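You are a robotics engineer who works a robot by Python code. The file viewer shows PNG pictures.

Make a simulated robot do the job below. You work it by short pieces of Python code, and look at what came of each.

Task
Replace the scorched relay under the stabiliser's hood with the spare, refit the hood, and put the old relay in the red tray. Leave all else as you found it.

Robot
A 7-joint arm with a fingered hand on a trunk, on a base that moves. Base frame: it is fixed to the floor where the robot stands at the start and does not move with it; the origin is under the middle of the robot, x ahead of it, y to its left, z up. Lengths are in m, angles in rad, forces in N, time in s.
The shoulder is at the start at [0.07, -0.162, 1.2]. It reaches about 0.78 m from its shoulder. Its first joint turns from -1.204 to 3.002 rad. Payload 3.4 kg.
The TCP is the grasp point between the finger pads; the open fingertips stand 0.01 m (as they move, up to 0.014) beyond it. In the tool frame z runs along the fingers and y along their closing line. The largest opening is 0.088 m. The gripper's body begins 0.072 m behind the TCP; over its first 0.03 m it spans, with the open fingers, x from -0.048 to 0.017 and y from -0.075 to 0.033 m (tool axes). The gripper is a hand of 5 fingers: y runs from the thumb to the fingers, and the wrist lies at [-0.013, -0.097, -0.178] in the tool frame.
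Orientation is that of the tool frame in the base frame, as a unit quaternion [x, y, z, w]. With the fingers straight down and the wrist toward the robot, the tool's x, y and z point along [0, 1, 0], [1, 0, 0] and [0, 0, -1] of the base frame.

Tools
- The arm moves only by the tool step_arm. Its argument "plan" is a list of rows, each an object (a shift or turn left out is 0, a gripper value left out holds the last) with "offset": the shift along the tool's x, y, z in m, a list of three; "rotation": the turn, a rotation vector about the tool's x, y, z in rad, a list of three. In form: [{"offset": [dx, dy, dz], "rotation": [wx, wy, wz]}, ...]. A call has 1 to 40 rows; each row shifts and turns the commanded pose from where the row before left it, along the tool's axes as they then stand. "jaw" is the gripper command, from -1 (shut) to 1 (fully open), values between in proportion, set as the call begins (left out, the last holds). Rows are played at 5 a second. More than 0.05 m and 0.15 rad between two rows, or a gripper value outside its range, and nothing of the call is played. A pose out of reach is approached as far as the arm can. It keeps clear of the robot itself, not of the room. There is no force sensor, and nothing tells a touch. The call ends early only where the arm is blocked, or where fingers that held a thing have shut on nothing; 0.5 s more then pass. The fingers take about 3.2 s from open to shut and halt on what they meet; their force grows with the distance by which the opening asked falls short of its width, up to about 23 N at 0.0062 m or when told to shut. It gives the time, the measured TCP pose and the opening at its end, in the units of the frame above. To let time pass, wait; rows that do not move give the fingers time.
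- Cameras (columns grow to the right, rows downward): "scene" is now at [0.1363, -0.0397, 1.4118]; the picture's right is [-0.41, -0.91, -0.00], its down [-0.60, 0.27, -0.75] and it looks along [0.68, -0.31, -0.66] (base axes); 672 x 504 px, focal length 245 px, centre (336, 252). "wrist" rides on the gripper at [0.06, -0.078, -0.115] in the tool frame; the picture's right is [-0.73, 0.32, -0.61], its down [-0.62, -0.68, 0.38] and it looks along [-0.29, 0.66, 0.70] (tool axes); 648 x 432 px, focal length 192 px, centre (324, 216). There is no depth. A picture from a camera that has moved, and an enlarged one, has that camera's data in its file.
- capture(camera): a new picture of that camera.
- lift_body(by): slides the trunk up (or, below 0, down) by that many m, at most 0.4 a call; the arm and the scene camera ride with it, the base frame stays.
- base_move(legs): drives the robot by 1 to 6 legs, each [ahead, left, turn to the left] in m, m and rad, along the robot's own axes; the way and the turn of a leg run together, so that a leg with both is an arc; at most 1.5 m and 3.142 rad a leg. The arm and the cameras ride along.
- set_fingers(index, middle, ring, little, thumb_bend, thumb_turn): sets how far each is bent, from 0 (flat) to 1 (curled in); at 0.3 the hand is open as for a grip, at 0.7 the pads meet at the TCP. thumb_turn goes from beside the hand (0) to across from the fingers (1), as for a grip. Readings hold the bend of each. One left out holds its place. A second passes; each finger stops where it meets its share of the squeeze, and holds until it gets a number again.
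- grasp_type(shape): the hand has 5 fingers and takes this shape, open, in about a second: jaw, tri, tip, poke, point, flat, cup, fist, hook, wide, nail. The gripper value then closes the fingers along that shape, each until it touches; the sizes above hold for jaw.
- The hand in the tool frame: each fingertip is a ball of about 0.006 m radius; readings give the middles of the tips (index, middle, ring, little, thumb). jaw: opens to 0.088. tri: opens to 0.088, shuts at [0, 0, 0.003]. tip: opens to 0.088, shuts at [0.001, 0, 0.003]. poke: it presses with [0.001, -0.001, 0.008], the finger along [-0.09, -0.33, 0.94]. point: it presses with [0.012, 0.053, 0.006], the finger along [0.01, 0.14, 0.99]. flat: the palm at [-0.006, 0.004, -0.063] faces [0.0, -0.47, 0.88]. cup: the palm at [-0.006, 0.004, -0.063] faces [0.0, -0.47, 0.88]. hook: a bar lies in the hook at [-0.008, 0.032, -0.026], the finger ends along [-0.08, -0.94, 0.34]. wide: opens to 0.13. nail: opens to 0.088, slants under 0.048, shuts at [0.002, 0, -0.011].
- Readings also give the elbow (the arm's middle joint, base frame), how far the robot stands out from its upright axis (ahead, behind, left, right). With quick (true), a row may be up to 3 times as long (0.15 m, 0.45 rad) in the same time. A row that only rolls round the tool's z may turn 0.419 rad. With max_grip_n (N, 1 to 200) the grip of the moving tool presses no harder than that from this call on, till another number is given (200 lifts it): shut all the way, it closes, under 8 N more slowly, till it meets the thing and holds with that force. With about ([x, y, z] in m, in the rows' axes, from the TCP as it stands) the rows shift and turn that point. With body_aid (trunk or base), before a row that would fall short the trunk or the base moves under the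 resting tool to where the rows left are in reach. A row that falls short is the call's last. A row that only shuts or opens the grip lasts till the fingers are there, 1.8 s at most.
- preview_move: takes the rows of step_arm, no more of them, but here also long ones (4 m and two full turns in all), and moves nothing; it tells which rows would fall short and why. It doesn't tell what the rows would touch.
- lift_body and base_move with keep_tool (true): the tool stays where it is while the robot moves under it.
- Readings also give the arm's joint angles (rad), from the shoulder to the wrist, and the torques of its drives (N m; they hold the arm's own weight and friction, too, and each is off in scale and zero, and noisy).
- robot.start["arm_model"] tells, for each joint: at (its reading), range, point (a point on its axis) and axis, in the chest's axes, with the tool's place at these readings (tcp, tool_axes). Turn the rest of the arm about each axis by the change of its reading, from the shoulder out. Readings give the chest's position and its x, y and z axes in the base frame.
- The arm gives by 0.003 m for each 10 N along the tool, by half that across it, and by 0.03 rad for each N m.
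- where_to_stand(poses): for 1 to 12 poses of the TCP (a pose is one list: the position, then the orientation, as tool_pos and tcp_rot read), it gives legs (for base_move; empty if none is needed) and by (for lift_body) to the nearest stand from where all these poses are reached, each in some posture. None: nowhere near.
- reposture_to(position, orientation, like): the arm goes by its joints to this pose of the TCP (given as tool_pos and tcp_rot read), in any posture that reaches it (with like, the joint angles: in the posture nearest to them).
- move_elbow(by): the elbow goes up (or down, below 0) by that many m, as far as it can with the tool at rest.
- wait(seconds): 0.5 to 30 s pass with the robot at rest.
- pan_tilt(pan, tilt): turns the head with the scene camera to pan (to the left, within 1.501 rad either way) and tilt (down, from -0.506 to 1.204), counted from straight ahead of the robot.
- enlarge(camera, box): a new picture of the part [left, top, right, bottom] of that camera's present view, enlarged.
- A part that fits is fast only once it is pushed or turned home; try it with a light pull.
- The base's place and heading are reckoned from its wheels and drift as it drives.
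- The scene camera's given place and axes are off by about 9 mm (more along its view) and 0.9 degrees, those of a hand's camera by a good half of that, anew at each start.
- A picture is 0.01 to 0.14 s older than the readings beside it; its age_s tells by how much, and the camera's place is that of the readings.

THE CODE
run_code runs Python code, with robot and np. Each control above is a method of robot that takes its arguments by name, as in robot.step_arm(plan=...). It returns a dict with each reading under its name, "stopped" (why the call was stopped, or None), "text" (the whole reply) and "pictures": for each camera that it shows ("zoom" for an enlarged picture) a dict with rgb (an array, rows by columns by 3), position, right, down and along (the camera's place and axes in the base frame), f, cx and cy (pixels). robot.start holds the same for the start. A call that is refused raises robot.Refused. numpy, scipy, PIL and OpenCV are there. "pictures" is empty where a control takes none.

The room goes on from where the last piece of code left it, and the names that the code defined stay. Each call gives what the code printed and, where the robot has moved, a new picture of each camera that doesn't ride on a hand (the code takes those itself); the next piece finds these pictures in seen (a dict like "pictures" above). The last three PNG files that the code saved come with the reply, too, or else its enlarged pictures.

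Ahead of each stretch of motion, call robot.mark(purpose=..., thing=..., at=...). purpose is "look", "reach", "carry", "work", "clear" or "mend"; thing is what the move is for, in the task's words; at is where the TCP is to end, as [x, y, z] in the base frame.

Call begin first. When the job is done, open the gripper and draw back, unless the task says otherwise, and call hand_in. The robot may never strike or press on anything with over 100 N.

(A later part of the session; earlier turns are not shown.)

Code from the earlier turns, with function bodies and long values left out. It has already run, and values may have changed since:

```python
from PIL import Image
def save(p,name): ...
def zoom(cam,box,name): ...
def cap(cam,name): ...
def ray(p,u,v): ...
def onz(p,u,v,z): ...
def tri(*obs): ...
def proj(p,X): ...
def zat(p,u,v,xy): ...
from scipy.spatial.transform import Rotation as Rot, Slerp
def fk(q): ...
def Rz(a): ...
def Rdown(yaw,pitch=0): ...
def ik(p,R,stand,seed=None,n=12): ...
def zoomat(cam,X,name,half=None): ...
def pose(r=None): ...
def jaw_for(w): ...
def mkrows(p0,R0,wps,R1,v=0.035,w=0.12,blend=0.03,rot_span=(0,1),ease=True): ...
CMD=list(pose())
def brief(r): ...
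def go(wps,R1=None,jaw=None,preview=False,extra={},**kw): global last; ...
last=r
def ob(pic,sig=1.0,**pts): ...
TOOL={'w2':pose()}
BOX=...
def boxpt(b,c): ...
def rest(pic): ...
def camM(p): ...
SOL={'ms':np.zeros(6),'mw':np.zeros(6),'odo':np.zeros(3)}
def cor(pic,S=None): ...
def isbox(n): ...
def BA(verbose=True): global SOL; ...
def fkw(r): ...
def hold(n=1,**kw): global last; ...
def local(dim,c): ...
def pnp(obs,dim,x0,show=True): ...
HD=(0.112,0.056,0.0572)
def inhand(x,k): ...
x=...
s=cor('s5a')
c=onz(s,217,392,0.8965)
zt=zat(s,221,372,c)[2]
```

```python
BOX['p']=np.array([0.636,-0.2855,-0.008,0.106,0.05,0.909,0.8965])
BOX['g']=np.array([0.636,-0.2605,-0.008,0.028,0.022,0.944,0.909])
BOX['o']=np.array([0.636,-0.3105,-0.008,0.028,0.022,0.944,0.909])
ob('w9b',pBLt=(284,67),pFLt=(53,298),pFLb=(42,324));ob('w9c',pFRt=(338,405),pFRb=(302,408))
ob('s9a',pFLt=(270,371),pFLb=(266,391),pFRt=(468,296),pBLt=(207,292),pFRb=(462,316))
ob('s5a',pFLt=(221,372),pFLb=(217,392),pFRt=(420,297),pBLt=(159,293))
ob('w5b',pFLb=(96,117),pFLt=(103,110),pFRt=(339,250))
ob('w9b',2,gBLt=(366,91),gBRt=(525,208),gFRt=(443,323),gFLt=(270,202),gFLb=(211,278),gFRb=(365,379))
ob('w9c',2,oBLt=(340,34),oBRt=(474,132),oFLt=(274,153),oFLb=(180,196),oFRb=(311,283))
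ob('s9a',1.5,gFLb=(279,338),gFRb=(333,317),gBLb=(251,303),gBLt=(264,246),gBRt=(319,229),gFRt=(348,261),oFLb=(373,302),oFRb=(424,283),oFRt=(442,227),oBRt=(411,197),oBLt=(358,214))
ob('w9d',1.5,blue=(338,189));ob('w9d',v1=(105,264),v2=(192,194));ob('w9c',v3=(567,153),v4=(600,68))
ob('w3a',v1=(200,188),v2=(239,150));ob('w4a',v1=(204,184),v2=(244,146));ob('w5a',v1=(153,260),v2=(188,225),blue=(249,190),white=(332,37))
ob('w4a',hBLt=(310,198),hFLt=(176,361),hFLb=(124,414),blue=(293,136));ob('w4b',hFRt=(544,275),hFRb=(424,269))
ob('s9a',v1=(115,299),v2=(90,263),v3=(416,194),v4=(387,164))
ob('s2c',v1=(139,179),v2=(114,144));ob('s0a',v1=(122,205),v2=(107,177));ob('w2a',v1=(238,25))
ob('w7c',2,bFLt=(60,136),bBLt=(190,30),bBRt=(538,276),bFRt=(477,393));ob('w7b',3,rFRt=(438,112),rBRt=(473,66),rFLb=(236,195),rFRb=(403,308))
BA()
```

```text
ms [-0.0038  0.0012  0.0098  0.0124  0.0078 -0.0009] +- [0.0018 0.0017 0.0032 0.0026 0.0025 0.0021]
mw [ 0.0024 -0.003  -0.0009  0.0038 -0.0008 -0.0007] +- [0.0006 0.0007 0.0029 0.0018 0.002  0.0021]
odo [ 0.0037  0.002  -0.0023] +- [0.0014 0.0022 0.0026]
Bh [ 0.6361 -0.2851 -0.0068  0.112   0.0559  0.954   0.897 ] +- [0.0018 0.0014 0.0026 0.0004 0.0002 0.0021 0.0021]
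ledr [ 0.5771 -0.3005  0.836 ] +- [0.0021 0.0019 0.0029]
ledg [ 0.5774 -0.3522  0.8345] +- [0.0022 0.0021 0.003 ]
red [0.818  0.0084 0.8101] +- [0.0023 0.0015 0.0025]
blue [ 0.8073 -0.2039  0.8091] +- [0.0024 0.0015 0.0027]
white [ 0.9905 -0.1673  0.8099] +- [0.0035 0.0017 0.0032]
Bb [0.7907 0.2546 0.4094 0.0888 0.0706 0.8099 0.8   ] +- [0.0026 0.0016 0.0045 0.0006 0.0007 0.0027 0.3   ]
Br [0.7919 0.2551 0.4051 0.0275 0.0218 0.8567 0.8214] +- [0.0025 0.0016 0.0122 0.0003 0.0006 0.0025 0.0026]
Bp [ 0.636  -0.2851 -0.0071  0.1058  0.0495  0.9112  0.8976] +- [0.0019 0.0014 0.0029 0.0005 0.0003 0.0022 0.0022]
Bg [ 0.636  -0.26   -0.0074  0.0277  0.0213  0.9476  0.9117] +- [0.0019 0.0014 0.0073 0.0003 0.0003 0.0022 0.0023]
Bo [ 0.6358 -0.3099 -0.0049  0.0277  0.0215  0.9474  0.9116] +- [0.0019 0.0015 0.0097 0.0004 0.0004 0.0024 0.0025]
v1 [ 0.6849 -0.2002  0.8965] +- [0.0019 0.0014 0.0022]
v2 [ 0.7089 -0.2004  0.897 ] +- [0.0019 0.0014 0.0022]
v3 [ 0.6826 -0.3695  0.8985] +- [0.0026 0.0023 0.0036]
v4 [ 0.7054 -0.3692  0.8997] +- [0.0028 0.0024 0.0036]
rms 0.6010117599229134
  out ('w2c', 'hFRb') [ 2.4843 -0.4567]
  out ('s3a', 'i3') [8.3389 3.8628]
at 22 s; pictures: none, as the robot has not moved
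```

```python
robot.mark(purpose='reach',thing="scorched relay",at=[0.637,-0.310,0.932])
go([[0.6368,-0.310,0.932]],Rdown(-0.007),v=0.015)
cap('wrist','w10');TOOL['w10']=pose()
zoom('wrist',[180,190,360,310],'w10a')
hold(1,jaw=-1,max_grip_n=200)
cap('scene','s11');cap('wrist','w11');TOOL['w11']=pose()
zoom('scene',[350,235,462,319],'s11a')
zoom('wrist',[255,210,363,282],'w11a')
```

```text
stopped None pos [ 0.6363 -0.3119  0.9333] cmd [ 0.6368 -0.31    0.932 ] rot vs down [ 0.0042 -0.0014 -0.0057] w 0.0435
 q [1.868, 1.478, -2.199, 1.728, -1.862, 0.621, -2.719] tq [7.38, -4.29, 6.32, 0.65, -0.2, -0.35, 0.07] elbow [0.2918, -0.3555, 1.1993] chest [0.1667, 0.108, 1.1989]
 tips [[0.007, 0.0277, 0.004], [-0.0066, 0.0273, 0.0032], [-0.0214, -0.0053, -0.047], [-0.0309, -0.0069, -0.0514], [0.0001, -0.0288, 0.0031]] bend [0.5, 0.5, 0.95, 0.97, 0.5, 1.0]
stopped None pos [ 0.638  -0.3127  0.9339] cmd [ 0.6368 -0.31    0.932 ] rot vs down [ 0.0014 -0.0014 -0.0085] w 0.0127
 q [1.868, 1.478, -2.199, 1.728, -1.868, 0.623, -2.712] tq [7.41, -4.94, 5.65, 1.57, 0.12, -0.05, 0.02] elbow [0.2918, -0.3555, 1.1993] chest [0.1684, 0.1084, 1.201]
 tips [[0.0109, 0.0135, 0.0037], [-0.0073, 0.0138, 0.0032], [-0.021, -0.0055, -0.0515], [-0.0305, -0.0069, -0.0561], [0.0011, -0.016, 0.0022]] bend [0.62, 0.64, 0.98, 0.99, 0.61, 1.0]
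at 26 s; pictures: scene, w11.png, s11a.png, w11a.png
```

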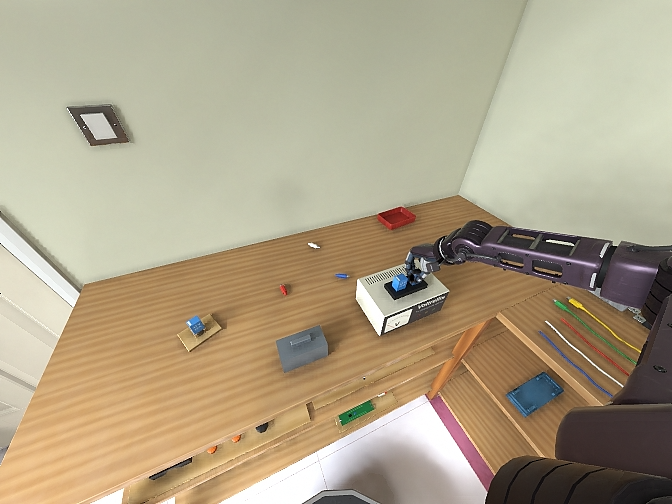

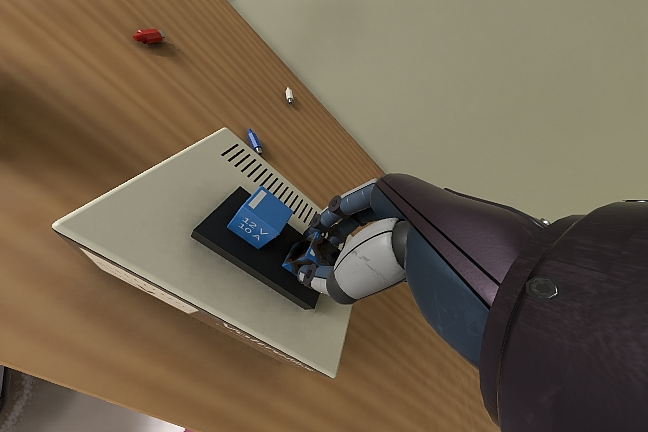

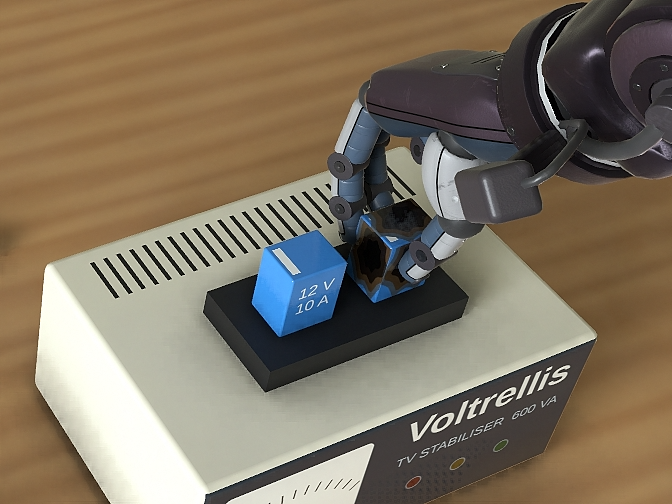

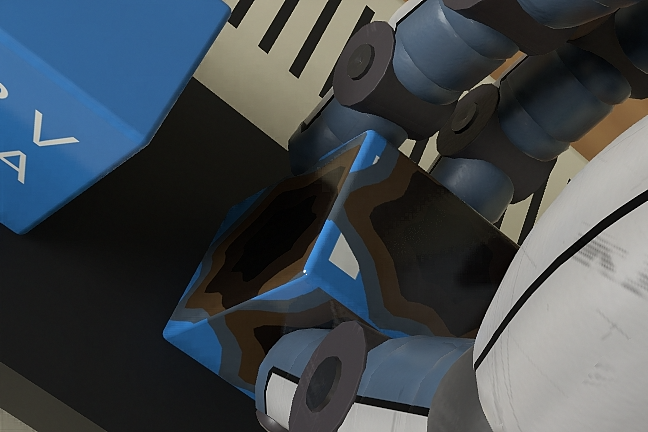

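```python
OLD_CMD=(CMD[0].copy(),CMD[1].copy())
zoom('wrist',[180,190,360,310],'w11b')
robot.mark(purpose='work',thing="scorched relay",at=[0.637,-0.310,0.962])
go([[0.6368,-0.310,0.962]],v=0.005)
cap('scene','s12');cap('wrist','w12');TOOL['w12']=pose()
zoom('scene',[350,235,462,319],'s12a')
zoom('wrist',[255,210,363,282],'w12a')
zoom('wrist',[180,190,360,310],'w12b')
```

```text
stopped None pos [ 0.6366 -0.3106  0.9651] cmd [ 0.6368 -0.31    0.962 ] rot vs down [ 0.0028 -0.0028 -0.0028] w 0.0128
 q [1.918, 1.506, -2.138, 1.761, -1.826, 0.733, -2.758] tq [8.53, -5.39, 6.62, 0.37, -0.19, -0.34, 0.01] elbow [0.282, -0.3557, 1.1981] chest [0.1678, 0.1085, 1.2]
 tips [[0.0007, 0.014, 0.004], [-0.0084, 0.0122, 0.0031], [-0.0208, -0.0046, -0.0547], [-0.0308, -0.0046, -0.0591], [0.0007, -0.0153, 0.0018]] bend [0.62, 0.65, 1.0, 1.0, 0.61, 1.0]
at 28 s; pictures: scene, s12a.png, w12a.png, w12b.png
```

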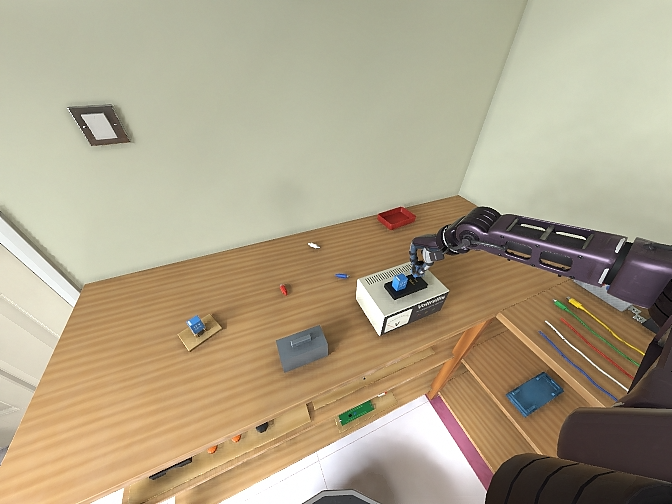

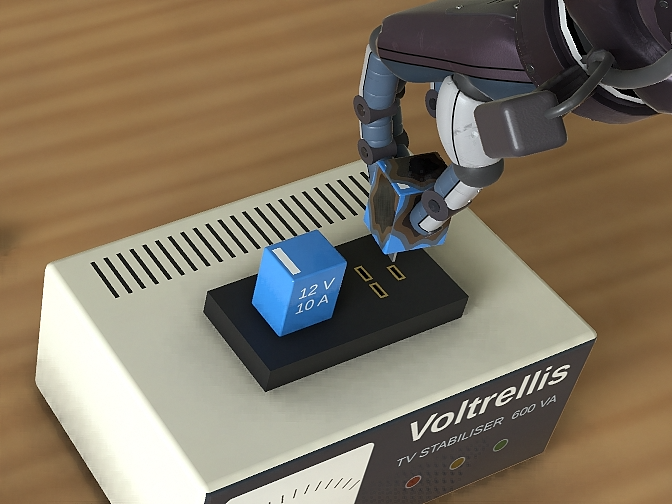

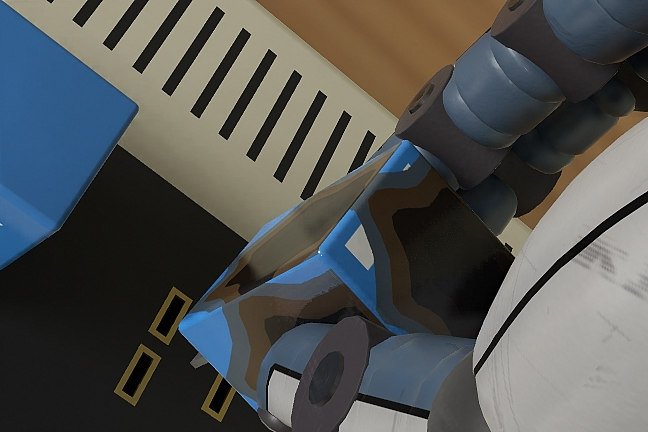

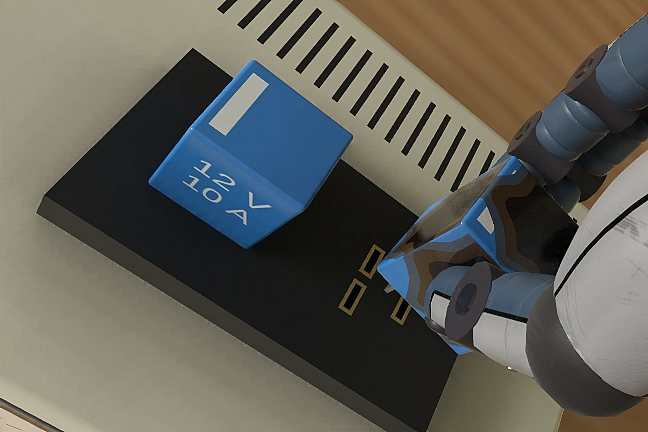

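```python
ob('w12b',pBLt=(192,48),pFLt=(45,195),pFLb=(36,212))
ob('w12b',1.5,gBLt=(251,57),gBRt=(355,136),gFLb=(147,182),gFRb=(247,251))
ob('s12a',pFLt=(270,371),pFLb=(266,391),pFRt=(468,296),pBLt=(207,292),v1=(115,299),v2=(90,263))
BA(False)
RDIM=(0.0277,0.0215,0.036)
x=pnp([('w12a','FLt',(318,254)),('w12a','BLt',(406,138)),('w12a','FLb',(176,326)),('w12b','FRb',(461,357)),('s12a','FLb',(385,255)),('s12a','FRb',(442,245)),('s12a','FLt',(399,193)),('s12a','BLt',(377,160)),('s12a','BRt',(437,151))],RDIM,[0.636,-0.31,0.975]);print(inhand(x,'w12'))
zp=SOL['Bp'][5];print(SOL['Bp'],SOL['Bo'],SOL['nw12'])
w=cor('w12a')
for q in ([(174,287),(193,299),(167,345),(148,331)],[(142,345),(161,358),(134,406),(114,392)],[(201,409),(221,422)],[(176,295),(185,301),(166,336),(157,330)]):
    print([onz(w,*a,zp)[:2]-SOL['Bo'][:2] for a in q])
```

```text
top centre [ 0.634  -0.3098  0.9776] rot [-0.0291  0.0015 -0.21  ] rms 1.27 sd [0.0003 0.0002 0.0004 0.004  0.0049 0.0057]
(array([ 0.0008, -0.0026, -0.0125]), array([-0.0322,  0.004 , -0.2071]))
[ 0.6358 -0.2849 -0.0074  0.1057  0.0494  0.9111  0.8975] [ 0.6356 -0.3097 -0.0054  0.0276  0.0215  0.9474  0.9116] [ 0.0007 -0.0004  0.0006 -0.0003 -0.0015 -0.0006]
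[array([0.0099, 0.0087]), array([0.0101, 0.0048]), array([0.0011, 0.005 ]), array([0.0012, 0.0089])]
[array([-0.0012,  0.0086]), array([-0.0012,  0.0049]), array([-0.0098,  0.005 ]), array([-0.0097,  0.0089])]
[array([-0.0044, -0.0051]), array([-0.0043, -0.0091])]
[array([0.009 , 0.0077]), array([0.009 , 0.0059]), array([0.0023, 0.0059]), array([0.0022, 0.0077])]
at 28 s; pictures: none, as the robot has not moved
```

```python
w=cor('w7b');b=SOL['Br'];pin=b[:2]+(Rz(b[2])@[-0.0055-0.003,0.007,0])[:2];print('pin tip',zat(w,280,266,pin),b)
robot.mark(purpose='carry',thing="old relay",at=[0.70,-0.095,0.835])
go([[0.6368,-0.310,1.01],[0.69,-0.12,1.0],[0.70,-0.095,0.92],[0.70,-0.095,0.840]],v=0.03,blend=0.04,extra=dict(max_grip_n=8))
cap('scene','s13');cap('wrist','w13');TOOL['w13']=pose()
zoomat('scene',[0.70,-0.095,0.83],'s13a')
zoom('wrist',[255,220,363,292],'w13a')
```

```text
pin tip [0.7815 0.2582 0.8125] [0.7921 0.2551 0.4045 0.0275 0.0218 0.8567 0.8214]
stopped None pos [ 0.6988 -0.0948  0.8427] cmd [ 0.7   -0.095  0.84 ] rot vs down [ 0.0042 -0.0014 -0.0028] w 0.0135
 q [1.45, 0.878, -2.051, 1.756, -2.552, 0.785, -1.681] tq [13.77, 1.8, 6.28, 1.03, -0.43, -0.02, 0.09] elbow [0.4538, -0.2707, 1.1613] chest [0.1691, 0.1099, 1.2001]
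 tips [[0.0068, 0.0132, 0.0039], [-0.0068, 0.0126, 0.0039], [-0.0208, -0.0046, -0.0547], [-0.0308, -0.0046, -0.0591], [0.0013, -0.0167, 0.0029]] bend [0.62, 0.64, 1.0, 1.0, 0.62, 1.0]
at 32 s; pictures: scene, w13.png, s13a.png, w13a.png
```

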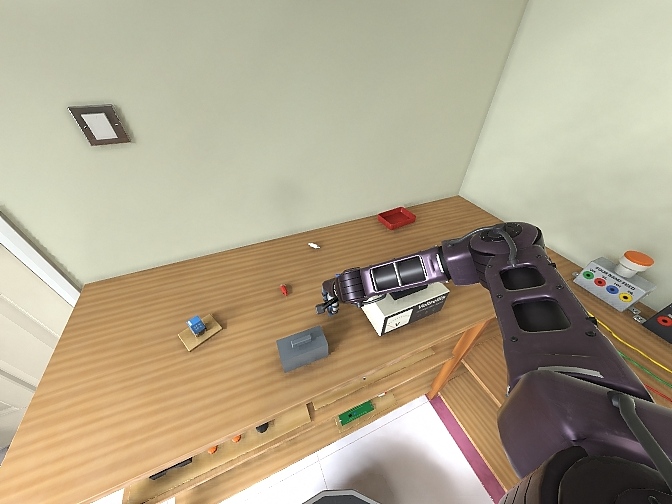

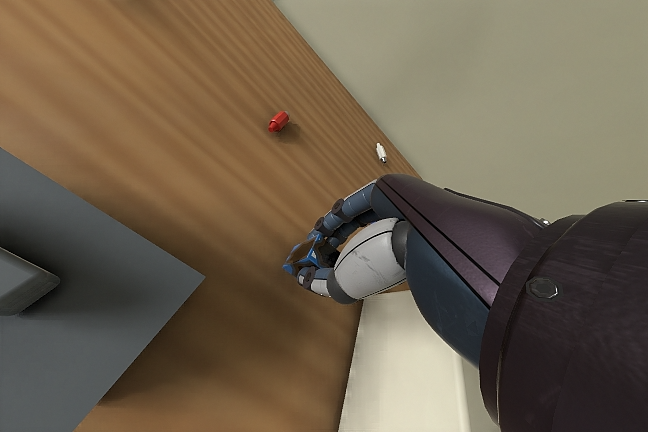

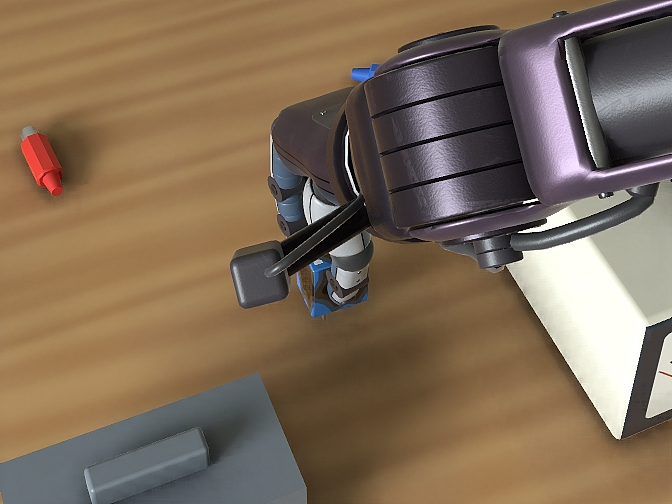

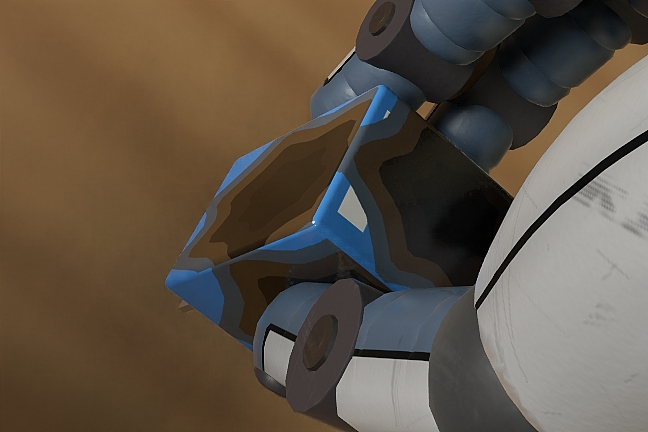

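```python
x=pnp([('w13a','FLt',(314,224)),('w13a','BLt',(382,83)),('w13a','FLb',(162,284)),('w13a','BLb',(236,161))],RDIM,[0.70,-0.095,0.855]);print(inhand(x,'w13'))
x0=pnp([('w11a','FLt',(304,272)),('w11a','BLt',(370,127)),('w11a','FLb',(160,335)),('w11a','BLb',(231,208))],RDIM,[0.636,-0.31,0.947]);print(inhand(x0,'w11'))
x=pnp([('w13a','FLt',(314,224)),('w13a','BLt',(382,83)),('w13a','FLb',(162,284)),('w13a','BLb',(236,161)),('s13a','FLb',(311,319)),('s13a','FRb',(367,301)),('s13a','FLt',(314,272))],RDIM,[0.70,-0.095,0.855]);print(inhand(x,'w13'))
PINS=np.array([[-0.0055,0.007,-0.045],[0.0055,0.007,-0.045],[0,-0.007,-0.045]])
print(x[:3]+PINS@Rot.from_rotvec(x[3:]).as_matrix().T)
```

```text
top centre [ 0.6976 -0.0943  0.8542] rot [ 0.0155 -0.0017 -0.0313] rms 0.75 sd [0.0004 0.0003 0.0007 0.0042 0.0041 0.0063]
(array([ 0.0006, -0.0012, -0.0115]), array([ 0.0112, -0.0003, -0.0285]))
top centre [ 0.6359 -0.3105  0.9459] rot [-0.0066 -0.0197  0.0025] rms 0.66 sd [0.0004 0.0003 0.0007 0.0041 0.004  0.0063]
(array([ 0.0022, -0.0021, -0.012 ]), array([-0.0079, -0.0183,  0.011 ]))
top centre [ 0.6974 -0.0942  0.8544] rot [ 0.0174 -0.0024 -0.0346] rms 1.01 sd [0.0004 0.0003 0.0006 0.004  0.0039 0.0059]
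(array([ 0.0007, -0.0014, -0.0117]), array([ 0.0131, -0.001 , -0.0318]))
[[ 0.6923 -0.0862  0.8096]
 [ 0.7033 -0.0866  0.8096]
 [ 0.6973 -0.1004  0.8093]]
at 32 s; pictures: none, as the robot has not moved
```

```python
go([[0.70,-0.095,0.8325]],v=0.004)
cap('scene','s14');cap('wrist','w14');TOOL['w14']=pose()
zoomat('scene',[0.70,-0.095,0.83],'s14a')
zoom('wrist',[255,220,363,292],'w14a')
```

```text
stopped None pos [ 0.7007 -0.0949  0.8346] cmd [ 0.7    -0.095   0.8325] rot vs down [ 0.0042 -0.0014 -0.0028] w 0.0135
 q [1.428, 0.866, -2.047, 1.733, -2.571, 0.775, -1.669] tq [13.99, 1.96, 5.65, 0.24, -0.44, -0.13, -0.02] elbow [0.4522, -0.2663, 1.1543] chest [0.169, 0.1099, 1.2001]
 tips [[0.0068, 0.0132, 0.0039], [-0.0068, 0.0126, 0.0039], [-0.0208, -0.0046, -0.0547], [-0.0308, -0.0046, -0.0591], [0.0013, -0.0167, 0.0029]] bend [0.62, 0.64, 1.0, 1.0, 0.62, 1.0]
at 33 s; pictures: scene, w14.png, s14a.png, w14a.png
```

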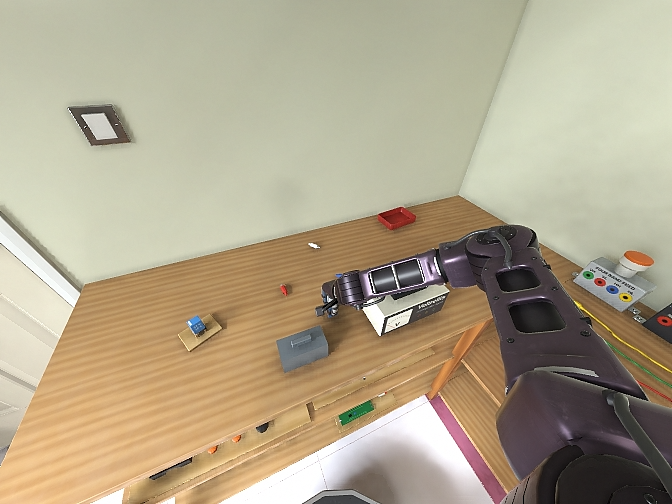

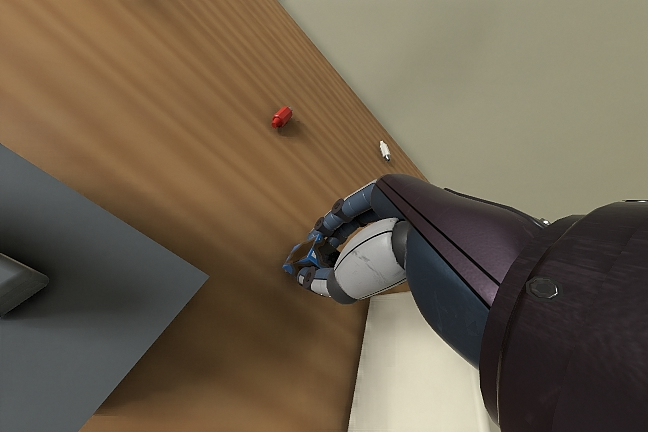

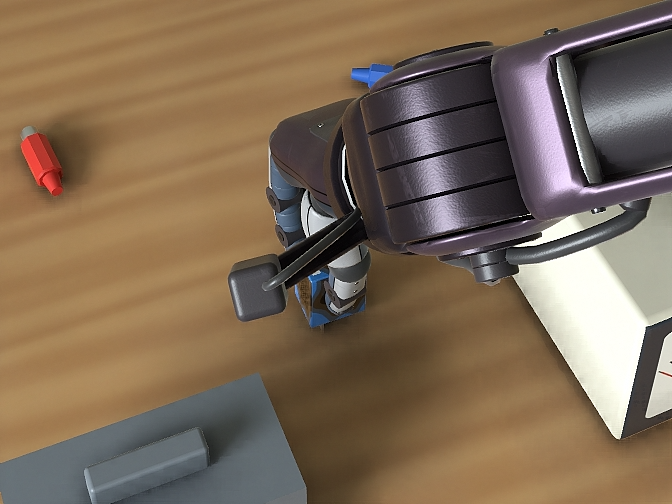

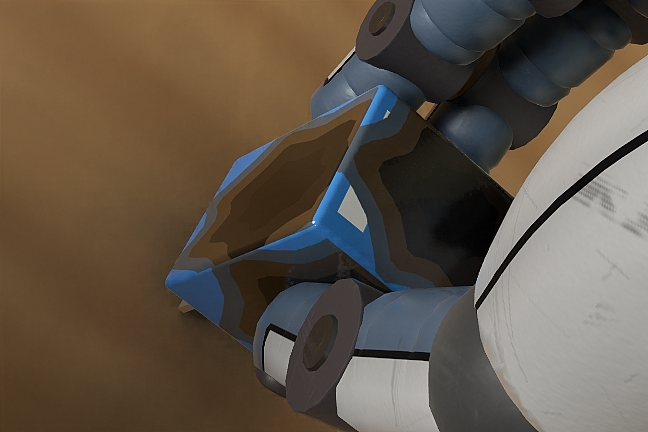

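```python
OLDPARK=(CMD[0].copy(),CMD[1].copy())
robot.mark(purpose='clear',thing="old relay",at=[0.70,-0.095,0.90])
hold(1,jaw=jaw_for(0.044))
cap('scene','s15');cap('wrist','w15');TOOL['w15']=pose()
zoomat('scene',[0.70,-0.095,0.83],'s15a')
zoom('wrist',[255,220,363,292],'w15a')
go([[0.70,-0.095,0.93],[0.77,0.18,0.93],[0.793,0.255,0.895]],Rdown(0.405),v=0.04,blend=0.05,rot_span=(0.2,1),preview=True)
```

```text
stopped None pos [ 0.7006 -0.0947  0.8348] cmd [ 0.7    -0.095   0.8325] rot vs down [ 0.0028 -0.0028 -0.0028] w 0.0443
 q [1.428, 0.866, -2.047, 1.733, -2.571, 0.773, -1.67] tq [14.13, 1.02, 5.7, 0.57, -0.31, -0.02, 0.08] elbow [0.4546, -0.2656, 1.1532] chest [0.1689, 0.1099, 1.2001]
 tips [[0.0064, 0.0282, 0.0028], [-0.0072, 0.0284, 0.0041], [-0.0214, -0.0059, -0.0477], [-0.0308, -0.0062, -0.0528], [0.0005, -0.0291, 0.003]] bend [0.5, 0.5, 0.96, 0.97, 0.51, 1.0]
15 every row is in reach
fingertips at the last pose, as now bent (base frame): [[0.816, 0.273, 0.893], [0.821, 0.26, 0.892], [0.796, 0.234, 0.944], [0.799, 0.225, 0.95], [0.766, 0.244, 0.893]]
at 35 s; pictures: scene, w15.png, s15a.png, w15a.png
```

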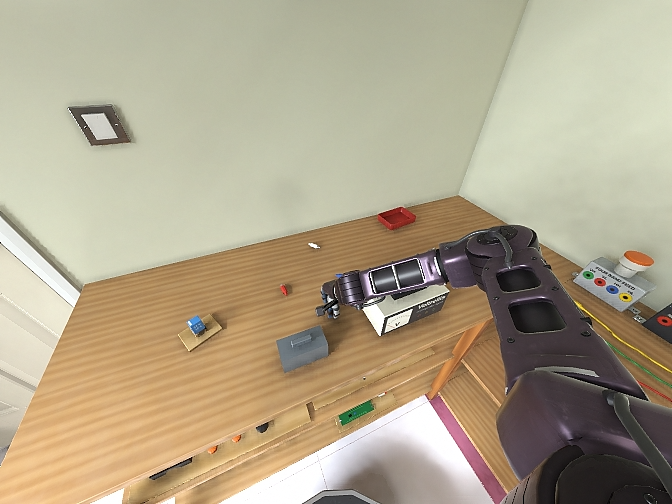

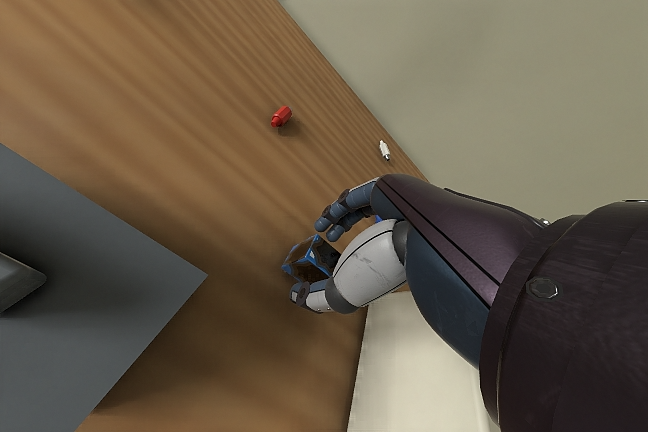

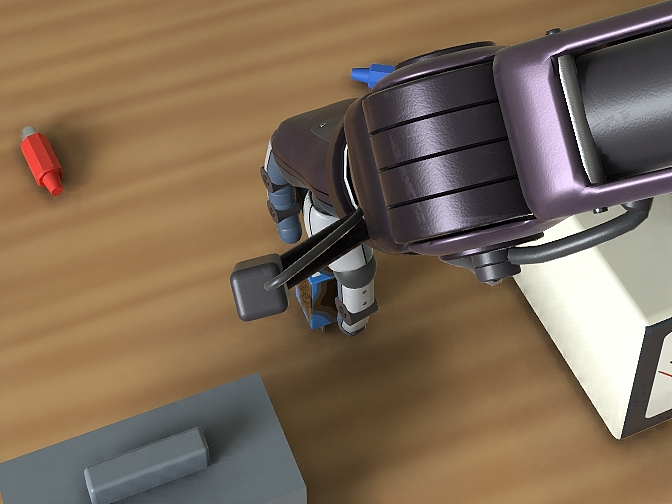

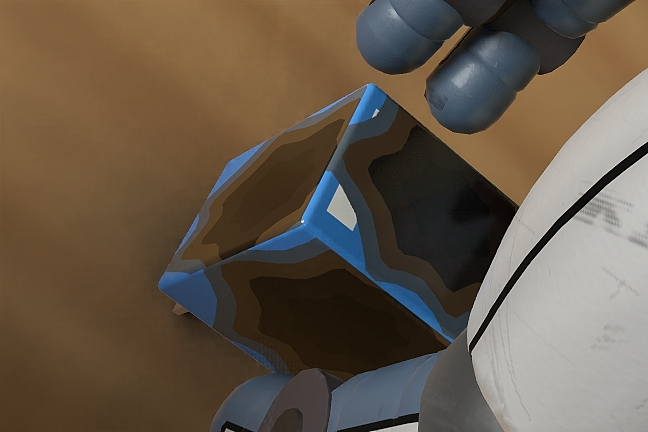

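```python
robot.mark(purpose='reach',thing="spare relay",at=[0.793,0.255,0.843])
go([[0.70,-0.095,0.93],[0.77,0.18,0.93],[0.793,0.255,0.89]],Rdown(0.405),v=0.04,blend=0.045,rot_span=(0.2,1))
cap('scene','s16');cap('wrist','w16');TOOL['w16']=pose()
zoomat('scene',[0.792,0.255,0.85],'s16a')
zoom('wrist',[235,230,343,302],'w16a')
zoom('wrist',[200,200,380,320],'w16b')
```

```text
stopped None pos [0.7921 0.2574 0.8917] cmd [0.793 0.255 0.89 ] rot vs down [-0.0028  0.0028  0.4059] w 0.0443
 q [1.367, -0.143, -1.74, 0.756, -2.044, 0.801, -2.405] tq [18.31, -2.13, 3.93, 0.4, -0.31, -0.28, 0.13] elbow [0.5341, 0.024, 1.1346] chest [0.1675, 0.1105, 1.1995]
 tips [[0.0064, 0.0282, 0.0028], [-0.0072, 0.0284, 0.0041], [-0.0209, -0.0058, -0.0458], [-0.0302, -0.0067, -0.0508], [0.0005, -0.0291, 0.003]] bend [0.5, 0.5, 0.95, 0.96, 0.51, 1.0]
at 38 s; pictures: scene, s16a.png, w16a.png, w16b.png
```

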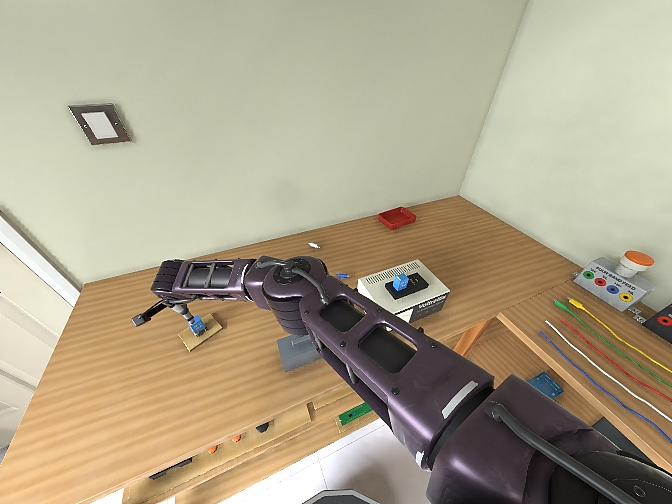

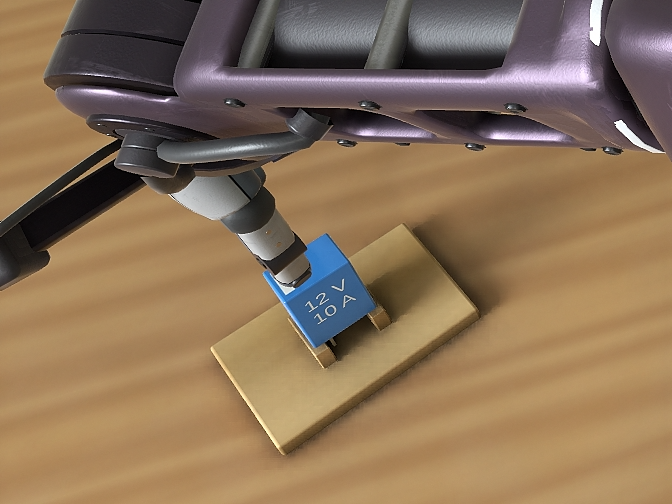

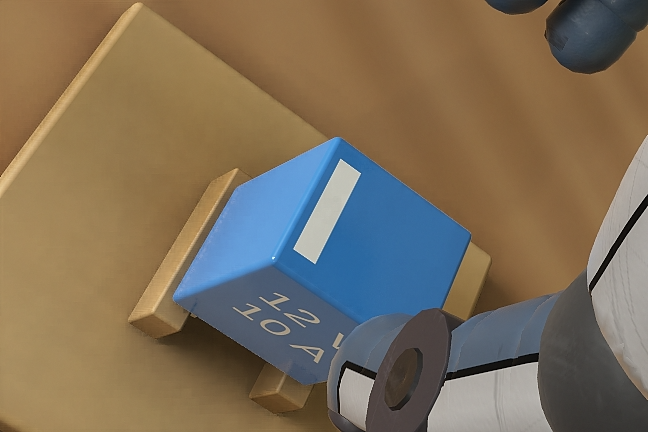

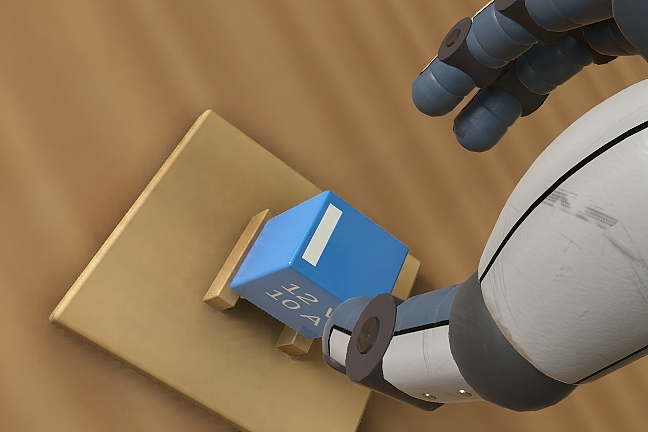

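```python
x=pnp([('w16a','FLt',(273,259)),('w16a','BLt',(337,135)),('w16a','BRt',(473,234)),('w16a','FLb',(170,299)),('w16a','BLb',(237,186)),('w16a','FRb',(305,387))],RDIM,[0.79,0.255,0.857,0,0,0.4]);print(inhand(x,'w16'))
ob('w16a',2,rFLt=(273,259),rBLt=(337,135),rBRt=(473,234),rFLb=(170,299),rBLb=(237,186),rFRb=(305,387),bBLt=(138,0),bBRt=(493,256));ob('w16b',2,bFLt=(48,318))
BA(False);print(SOL['Br'],SOL['Bb'],SOL['nw16'])
g=SOL['Bg'];w=cor('w9b');print('label on good',[Rz(-g[2])@(onz(w,*q,g[5])-[g[0],g[1],g[5]]) for q in [(297,195),(367,114),(392,130),(323,211)]])
g=SOL['Br'];w=cor('w16a');print('label on spare',[Rz(-g[2])@(onz(w,*q,g[5])-[g[0],g[1],g[5]]) for q in [(293,249),(341,158),(362,173),(315,264)]])
zoom('scene',[378,263,434,305],'s16b')
```

```text
top centre [0.7905 0.2534 0.8571] rot [0.0008 0.0045 0.4084] rms 0.83 sd [0.0004 0.0001 0.0006 0.0037 0.0041 0.0042]
(array([-0.003 , -0.0029,  0.0346]), array([0.0039, 0.0009, 0.0025]))
[0.791  0.2537 0.4062 0.0274 0.0214 0.8573 0.822 ] [0.7905 0.2538 0.4102 0.0887 0.0702 0.81   0.8   ] [ 0.0003  0.0002 -0.0002  0.0003 -0.0006  0.    ]
label on good [array([-0.0077,  0.0117,  0.    ]), array([0.0078, 0.0119, 0.    ]), array([0.0081, 0.0079, 0.    ]), array([-0.0075,  0.0078,  0.    ])]
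label on spare [array([-0.0077,  0.0115,  0.    ]), array([0.0079, 0.0115, 0.    ]), array([0.0079, 0.0075, 0.    ]), array([-0.0077,  0.0075,  0.    ])]
at 38 s; pictures: s16b.png
```

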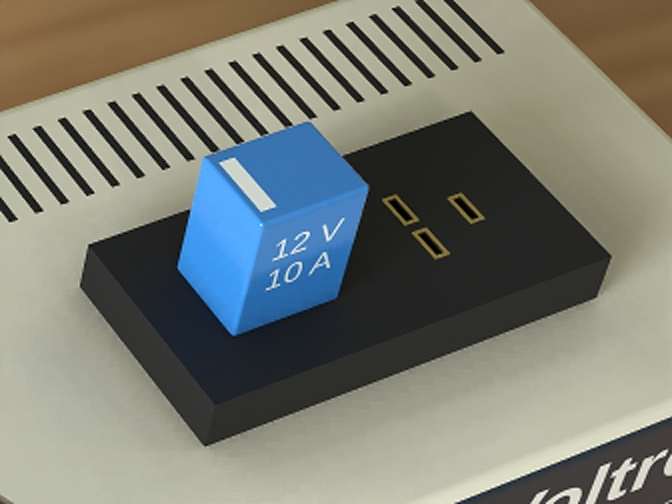

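```python
t=CMD[0]+CMD[1]@np.array([-0.0032,-0.0014,0.0465]);print(t)
robot.mark(purpose='reach',thing="spare relay",at=t.tolist())
go([t+[0,0,0.025],t],v=0.014)
cap('wrist','w17');TOOL['w17']=pose()
zoom('wrist',[255,220,363,292],'w17a')
```

```text
[0.793  0.2515 0.8435]
stopped None pos [0.7943 0.2535 0.8466] cmd [0.793  0.2515 0.8435] rot vs down [-0.0028  0.0028  0.4059] w 0.0443
 q [1.25, -0.204, -1.686, 0.571, -2.086, 0.716, -2.517] tq [18.6, -3.02, 3.33, 0.79, -0.26, -0.24, 0.08] elbow [0.5182, 0.0412, 1.1029] chest [0.1675, 0.1107, 1.1995]
 tips [[0.0064, 0.0282, 0.0028], [-0.0072, 0.0284, 0.0041], [-0.0209, -0.0058, -0.0458], [-0.0302, -0.0067, -0.0508], [0.0005, -0.0291, 0.003]] bend [0.5, 0.5, 0.95, 0.96, 0.51, 1.0]
at 40 s; pictures: scene, w17.png, w17a.png
```

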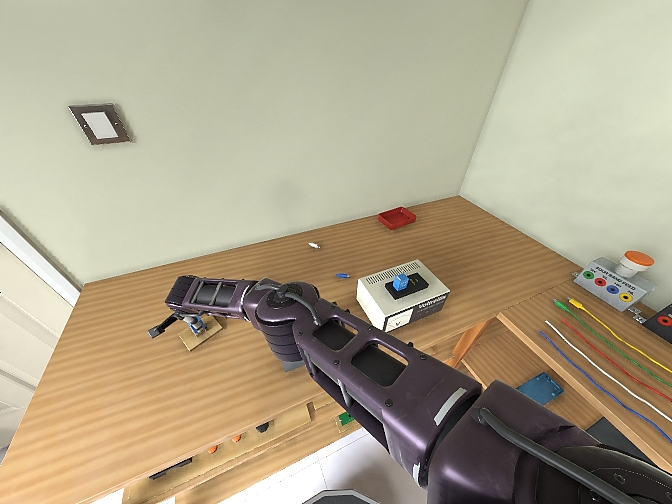

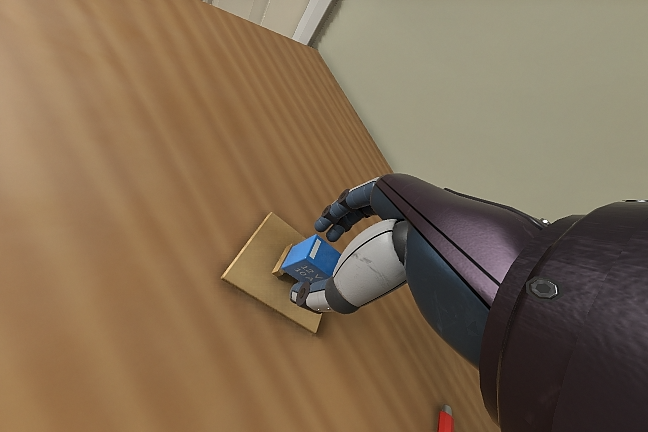

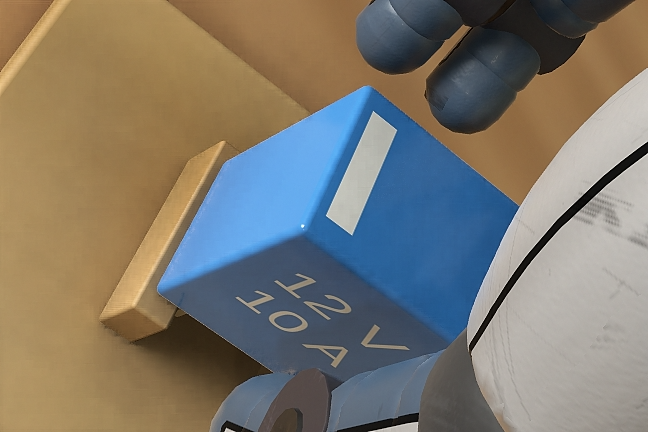

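```python
hold(1,jaw=-1,max_grip_n=8)
cap('wrist','w18');TOOL['w18']=pose()
zoom('wrist',[255,220,363,292],'w18a')
zoomat('scene',[0.792,0.255,0.85],'s18a')
go([CMD[0]+[0,0,0.09],[0.68,-0.12,1.02],[0.637,-0.31,1.01],[0.637,-0.31,0.965]],Rdown(-0.007),v=0.035,blend=0.04,rot_span=(0.12,0.85),preview=True)
```

```text
stopped None pos [0.7946 0.2531 0.8469] cmd [0.793  0.2515 0.8435] rot vs down [-0.0028  0.      0.4031] w 0.0152
 q [1.251, -0.202, -1.686, 0.571, -2.086, 0.716, -2.517] tq [17.51, -3.44, 3.52, 0.56, -0.24, -0.27, 0.02] elbow [0.5169, 0.0429, 1.1038] chest [0.1675, 0.1106, 1.1995]
 tips [[0.0076, 0.0146, 0.0037], [-0.0083, 0.0125, 0.0042], [-0.0201, -0.0058, -0.0493], [-0.0299, -0.0057, -0.0555], [0.0002, -0.0159, 0.0034]] bend [0.63, 0.63, 0.98, 0.99, 0.62, 1.0]
28 every row is in reach
fingertips at the last pose, as now bent (base frame): [[0.651, -0.303, 0.963], [0.65, -0.318, 0.963], [0.631, -0.33, 1.017], [0.631, -0.339, 1.022], [0.621, -0.309, 0.964]]
at 41 s; pictures: scene, w18.png, w18a.png, s18a.png
```

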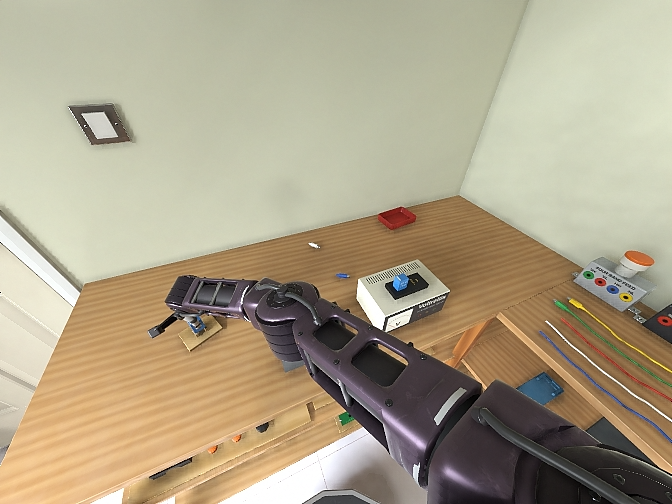

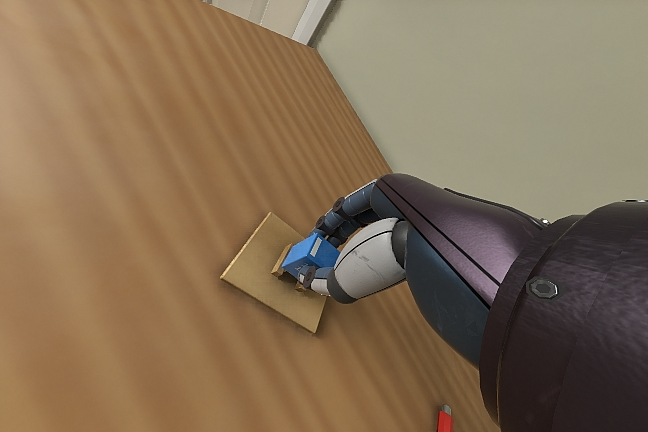

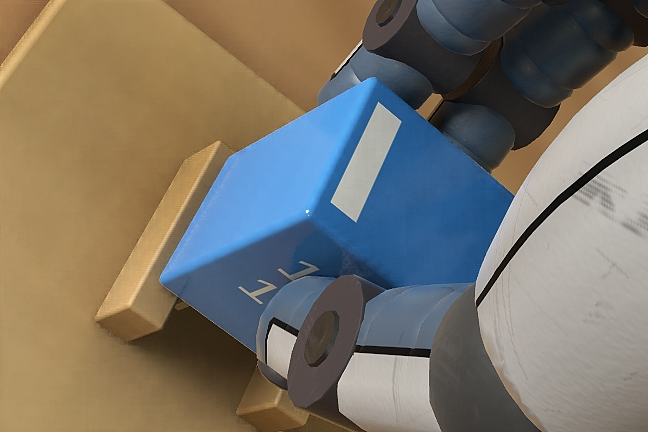

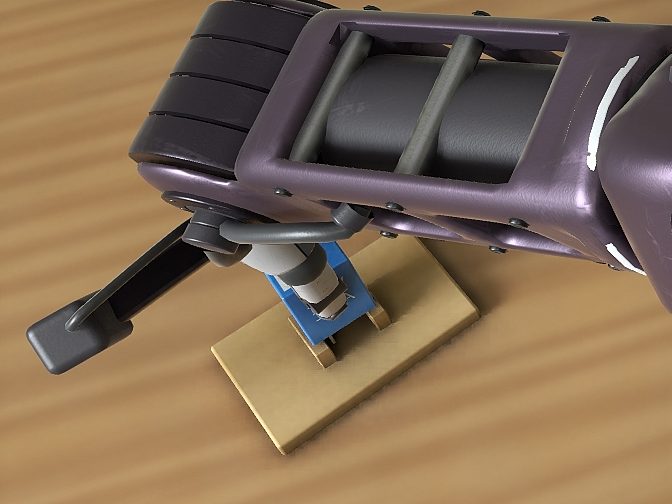

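```python
robot.mark(purpose='carry',thing="spare relay",at=[0.637,-0.31,0.941])
go([CMD[0]+[0,0,0.09],[0.68,-0.12,1.02],[0.6368,-0.31,1.012],[0.6368,-0.31,0.958]],Rdown(-0.007),v=0.035,blend=0.04,rot_span=(0.12,0.85))
cap('scene','s19');cap('wrist','w19');TOOL['w19']=pose()
zoom('wrist',[180,200,288,272],'w19b')
zoom('scene',[350,235,462,319],'s19a')
zoom('wrist',[250,222,358,294],'w19a')
zoom('wrist',[180,195,360,315],'w19c')
```

```text
stopped None pos [ 0.6371 -0.3106  0.9596] cmd [ 0.6368 -0.31    0.958 ] rot vs down [ 0.0014 -0.0014 -0.0085] w 0.0145
 q [1.452, 1.513, -1.655, 1.759, -1.848, 0.757, -2.761] tq [8.09, 2.07, 6.79, 0.15, -0.2, -0.39, 0.11] elbow [0.2828, -0.3529, 1.1909] chest [0.1668, 0.1084, 1.1998]
 tips [[0.0063, 0.0134, 0.0039], [-0.0073, 0.0134, 0.0043], [-0.0212, -0.004, -0.0549], [-0.0304, -0.004, -0.0593], [0.0008, -0.0175, 0.0033]] bend [0.63, 0.64, 1.0, 1.0, 0.62, 1.0]
at 47 s; pictures: scene, s19a.png, w19a.png, w19c.png
```

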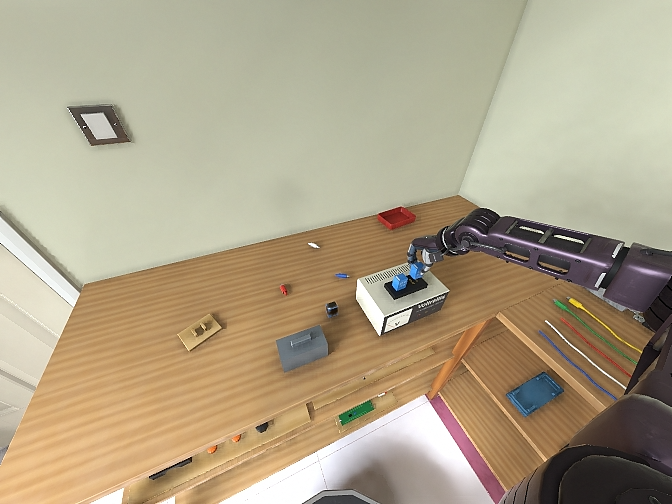

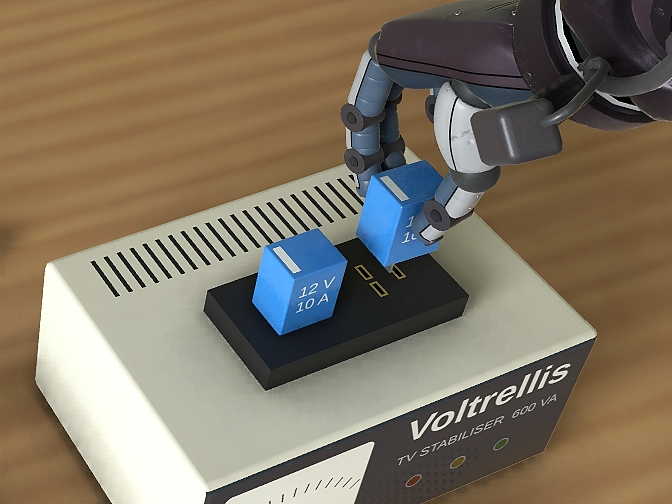

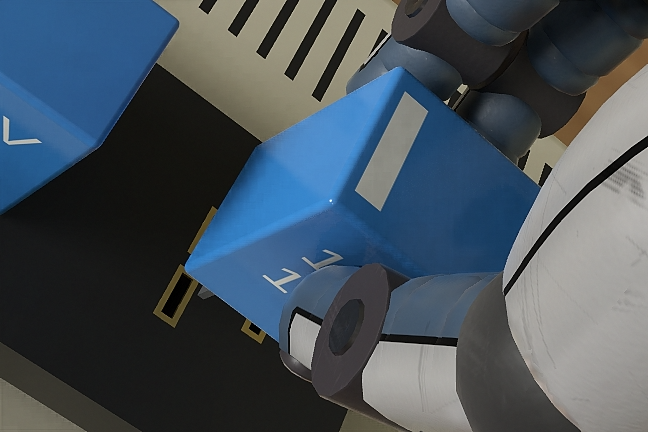

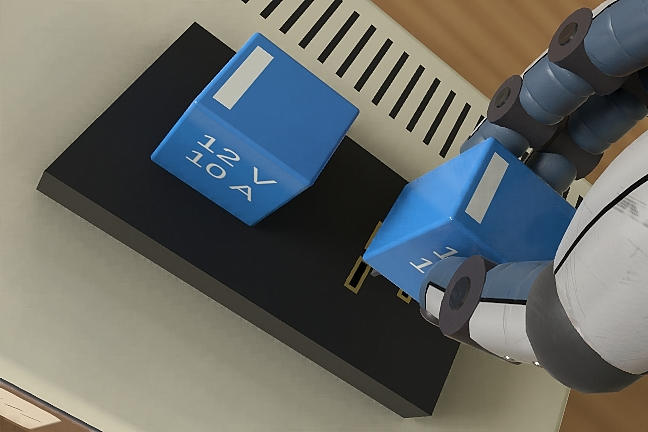

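```python
LAB=[(-0.0077,0.0117,0),(0.0078,0.0117,0),(0.0078,0.0077,0),(-0.0077,0.0077,0)]
x=pnp([('w17a','FLt',(302,227)),('w17a','BLt',(368,83)),('w17a','FLb',(154,291)),('w17a','BLb',(226,161))]+[('w17a',a,b) for a,b in zip(LAB,[(326,215),(374,110),(397,129),(352,235)])],RDIM,[0.79,0.255,0.857,0,0,0.4]);print(inhand(x,'w17'))
PD=(0.1057,0.0494,0.0136)
SO=np.array([0,-0.0248,0])
SL={'F':[(-0.0012,0.0088),(-0.0012,0.0049),(-0.0098,0.0049),(-0.0098,0.0088)]}
SLF=[tuple(SO+[a,b,0]) for a,b in SL['F']]
def rel(xp,xr):
    Rp=Rot.from_rotvec(xp[3:]).as_matrix();Rr=Rot.from_rotvec(xr[3:]).as_matrix();o=xp[:3]+Rp@SO
    print('rel rot',Rot.from_matrix(Rp.T@Rr).as_rotvec(),'top',Rp.T@(xr[:3]-o),'bottom',Rp.T@(xr[:3]+Rr@[0,0,-0.036]-o))
    print('pin err',[(Rp.T@(xr[:3]+Rr@p-o)-[p[0],p[1],0]) for p in PINS])
xp=pnp([('w19c','BLt',(195,22)),('w19c','FLt',(45,171)),('w19c','FLb',(36,188)),('w19c','FRt',(432,416)),('w19c','FRb',(405,418))]+[('w19a',a,b) for a,b in [(SLF[0],(181,264)),(SLF[2],(174,327)),(SLF[3],(153,313))]],PD,[0.636,-0.285,0.911])
xr=pnp([('w19a','FLt',(330,202)),('w19a','BLt',(399,63)),('w19a','FLb',(182,268)),('w19a','BLb',(255,146))]+[('w19a',a,b) for a,b in zip(LAB,[(355,191),(405,91),(428,111),(381,211)])],RDIM,[0.636,-0.31,0.97]);print(inhand(xr,'w19'))
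rel(xp,xr)
print('check, old relay seated')
Image.open('w11b.png').save('w11b.png');Image.open('w10a.png').save('w10a.png')
```

```text
top centre [0.7927 0.2525 0.8571] rot [-0.004  -0.0037  0.412 ] rms 0.69 sd [0.0004 0.0001 0.0005 0.0034 0.0035 0.005 ]
(array([-0.0003, -0.0019, -0.0104]), array([-0.0024, -0.0061,  0.0061]))
top centre [ 0.6366 -0.2863  0.9096] rot [-0.0016  0.0028 -0.0063] rms 0.39 sd [0.0001 0.0001 0.0003 0.009  0.0118 0.0032]
top centre [ 0.635  -0.3095  0.97  ] rot [ 0.0016  0.0113 -0.0351] rms 0.55 sd [0.0003 0.0002 0.0005 0.0036 0.0034 0.005 ]
(array([ 0.0011, -0.0021, -0.0104]), array([ 0.0001,  0.0127, -0.0266]))
rel rot [ 0.0032  0.0085 -0.0288] top [-0.0016  0.0015  0.0603] bottom [-0.0019  0.0016  0.0243]
pin err [array([-0.0018,  0.0018,  0.0153]), array([-0.0018,  0.0015,  0.0153]), array([-0.0022,  0.0016,  0.0153])]
check, old relay seated
at 47 s; pictures: w11b.png, w10a.png
```

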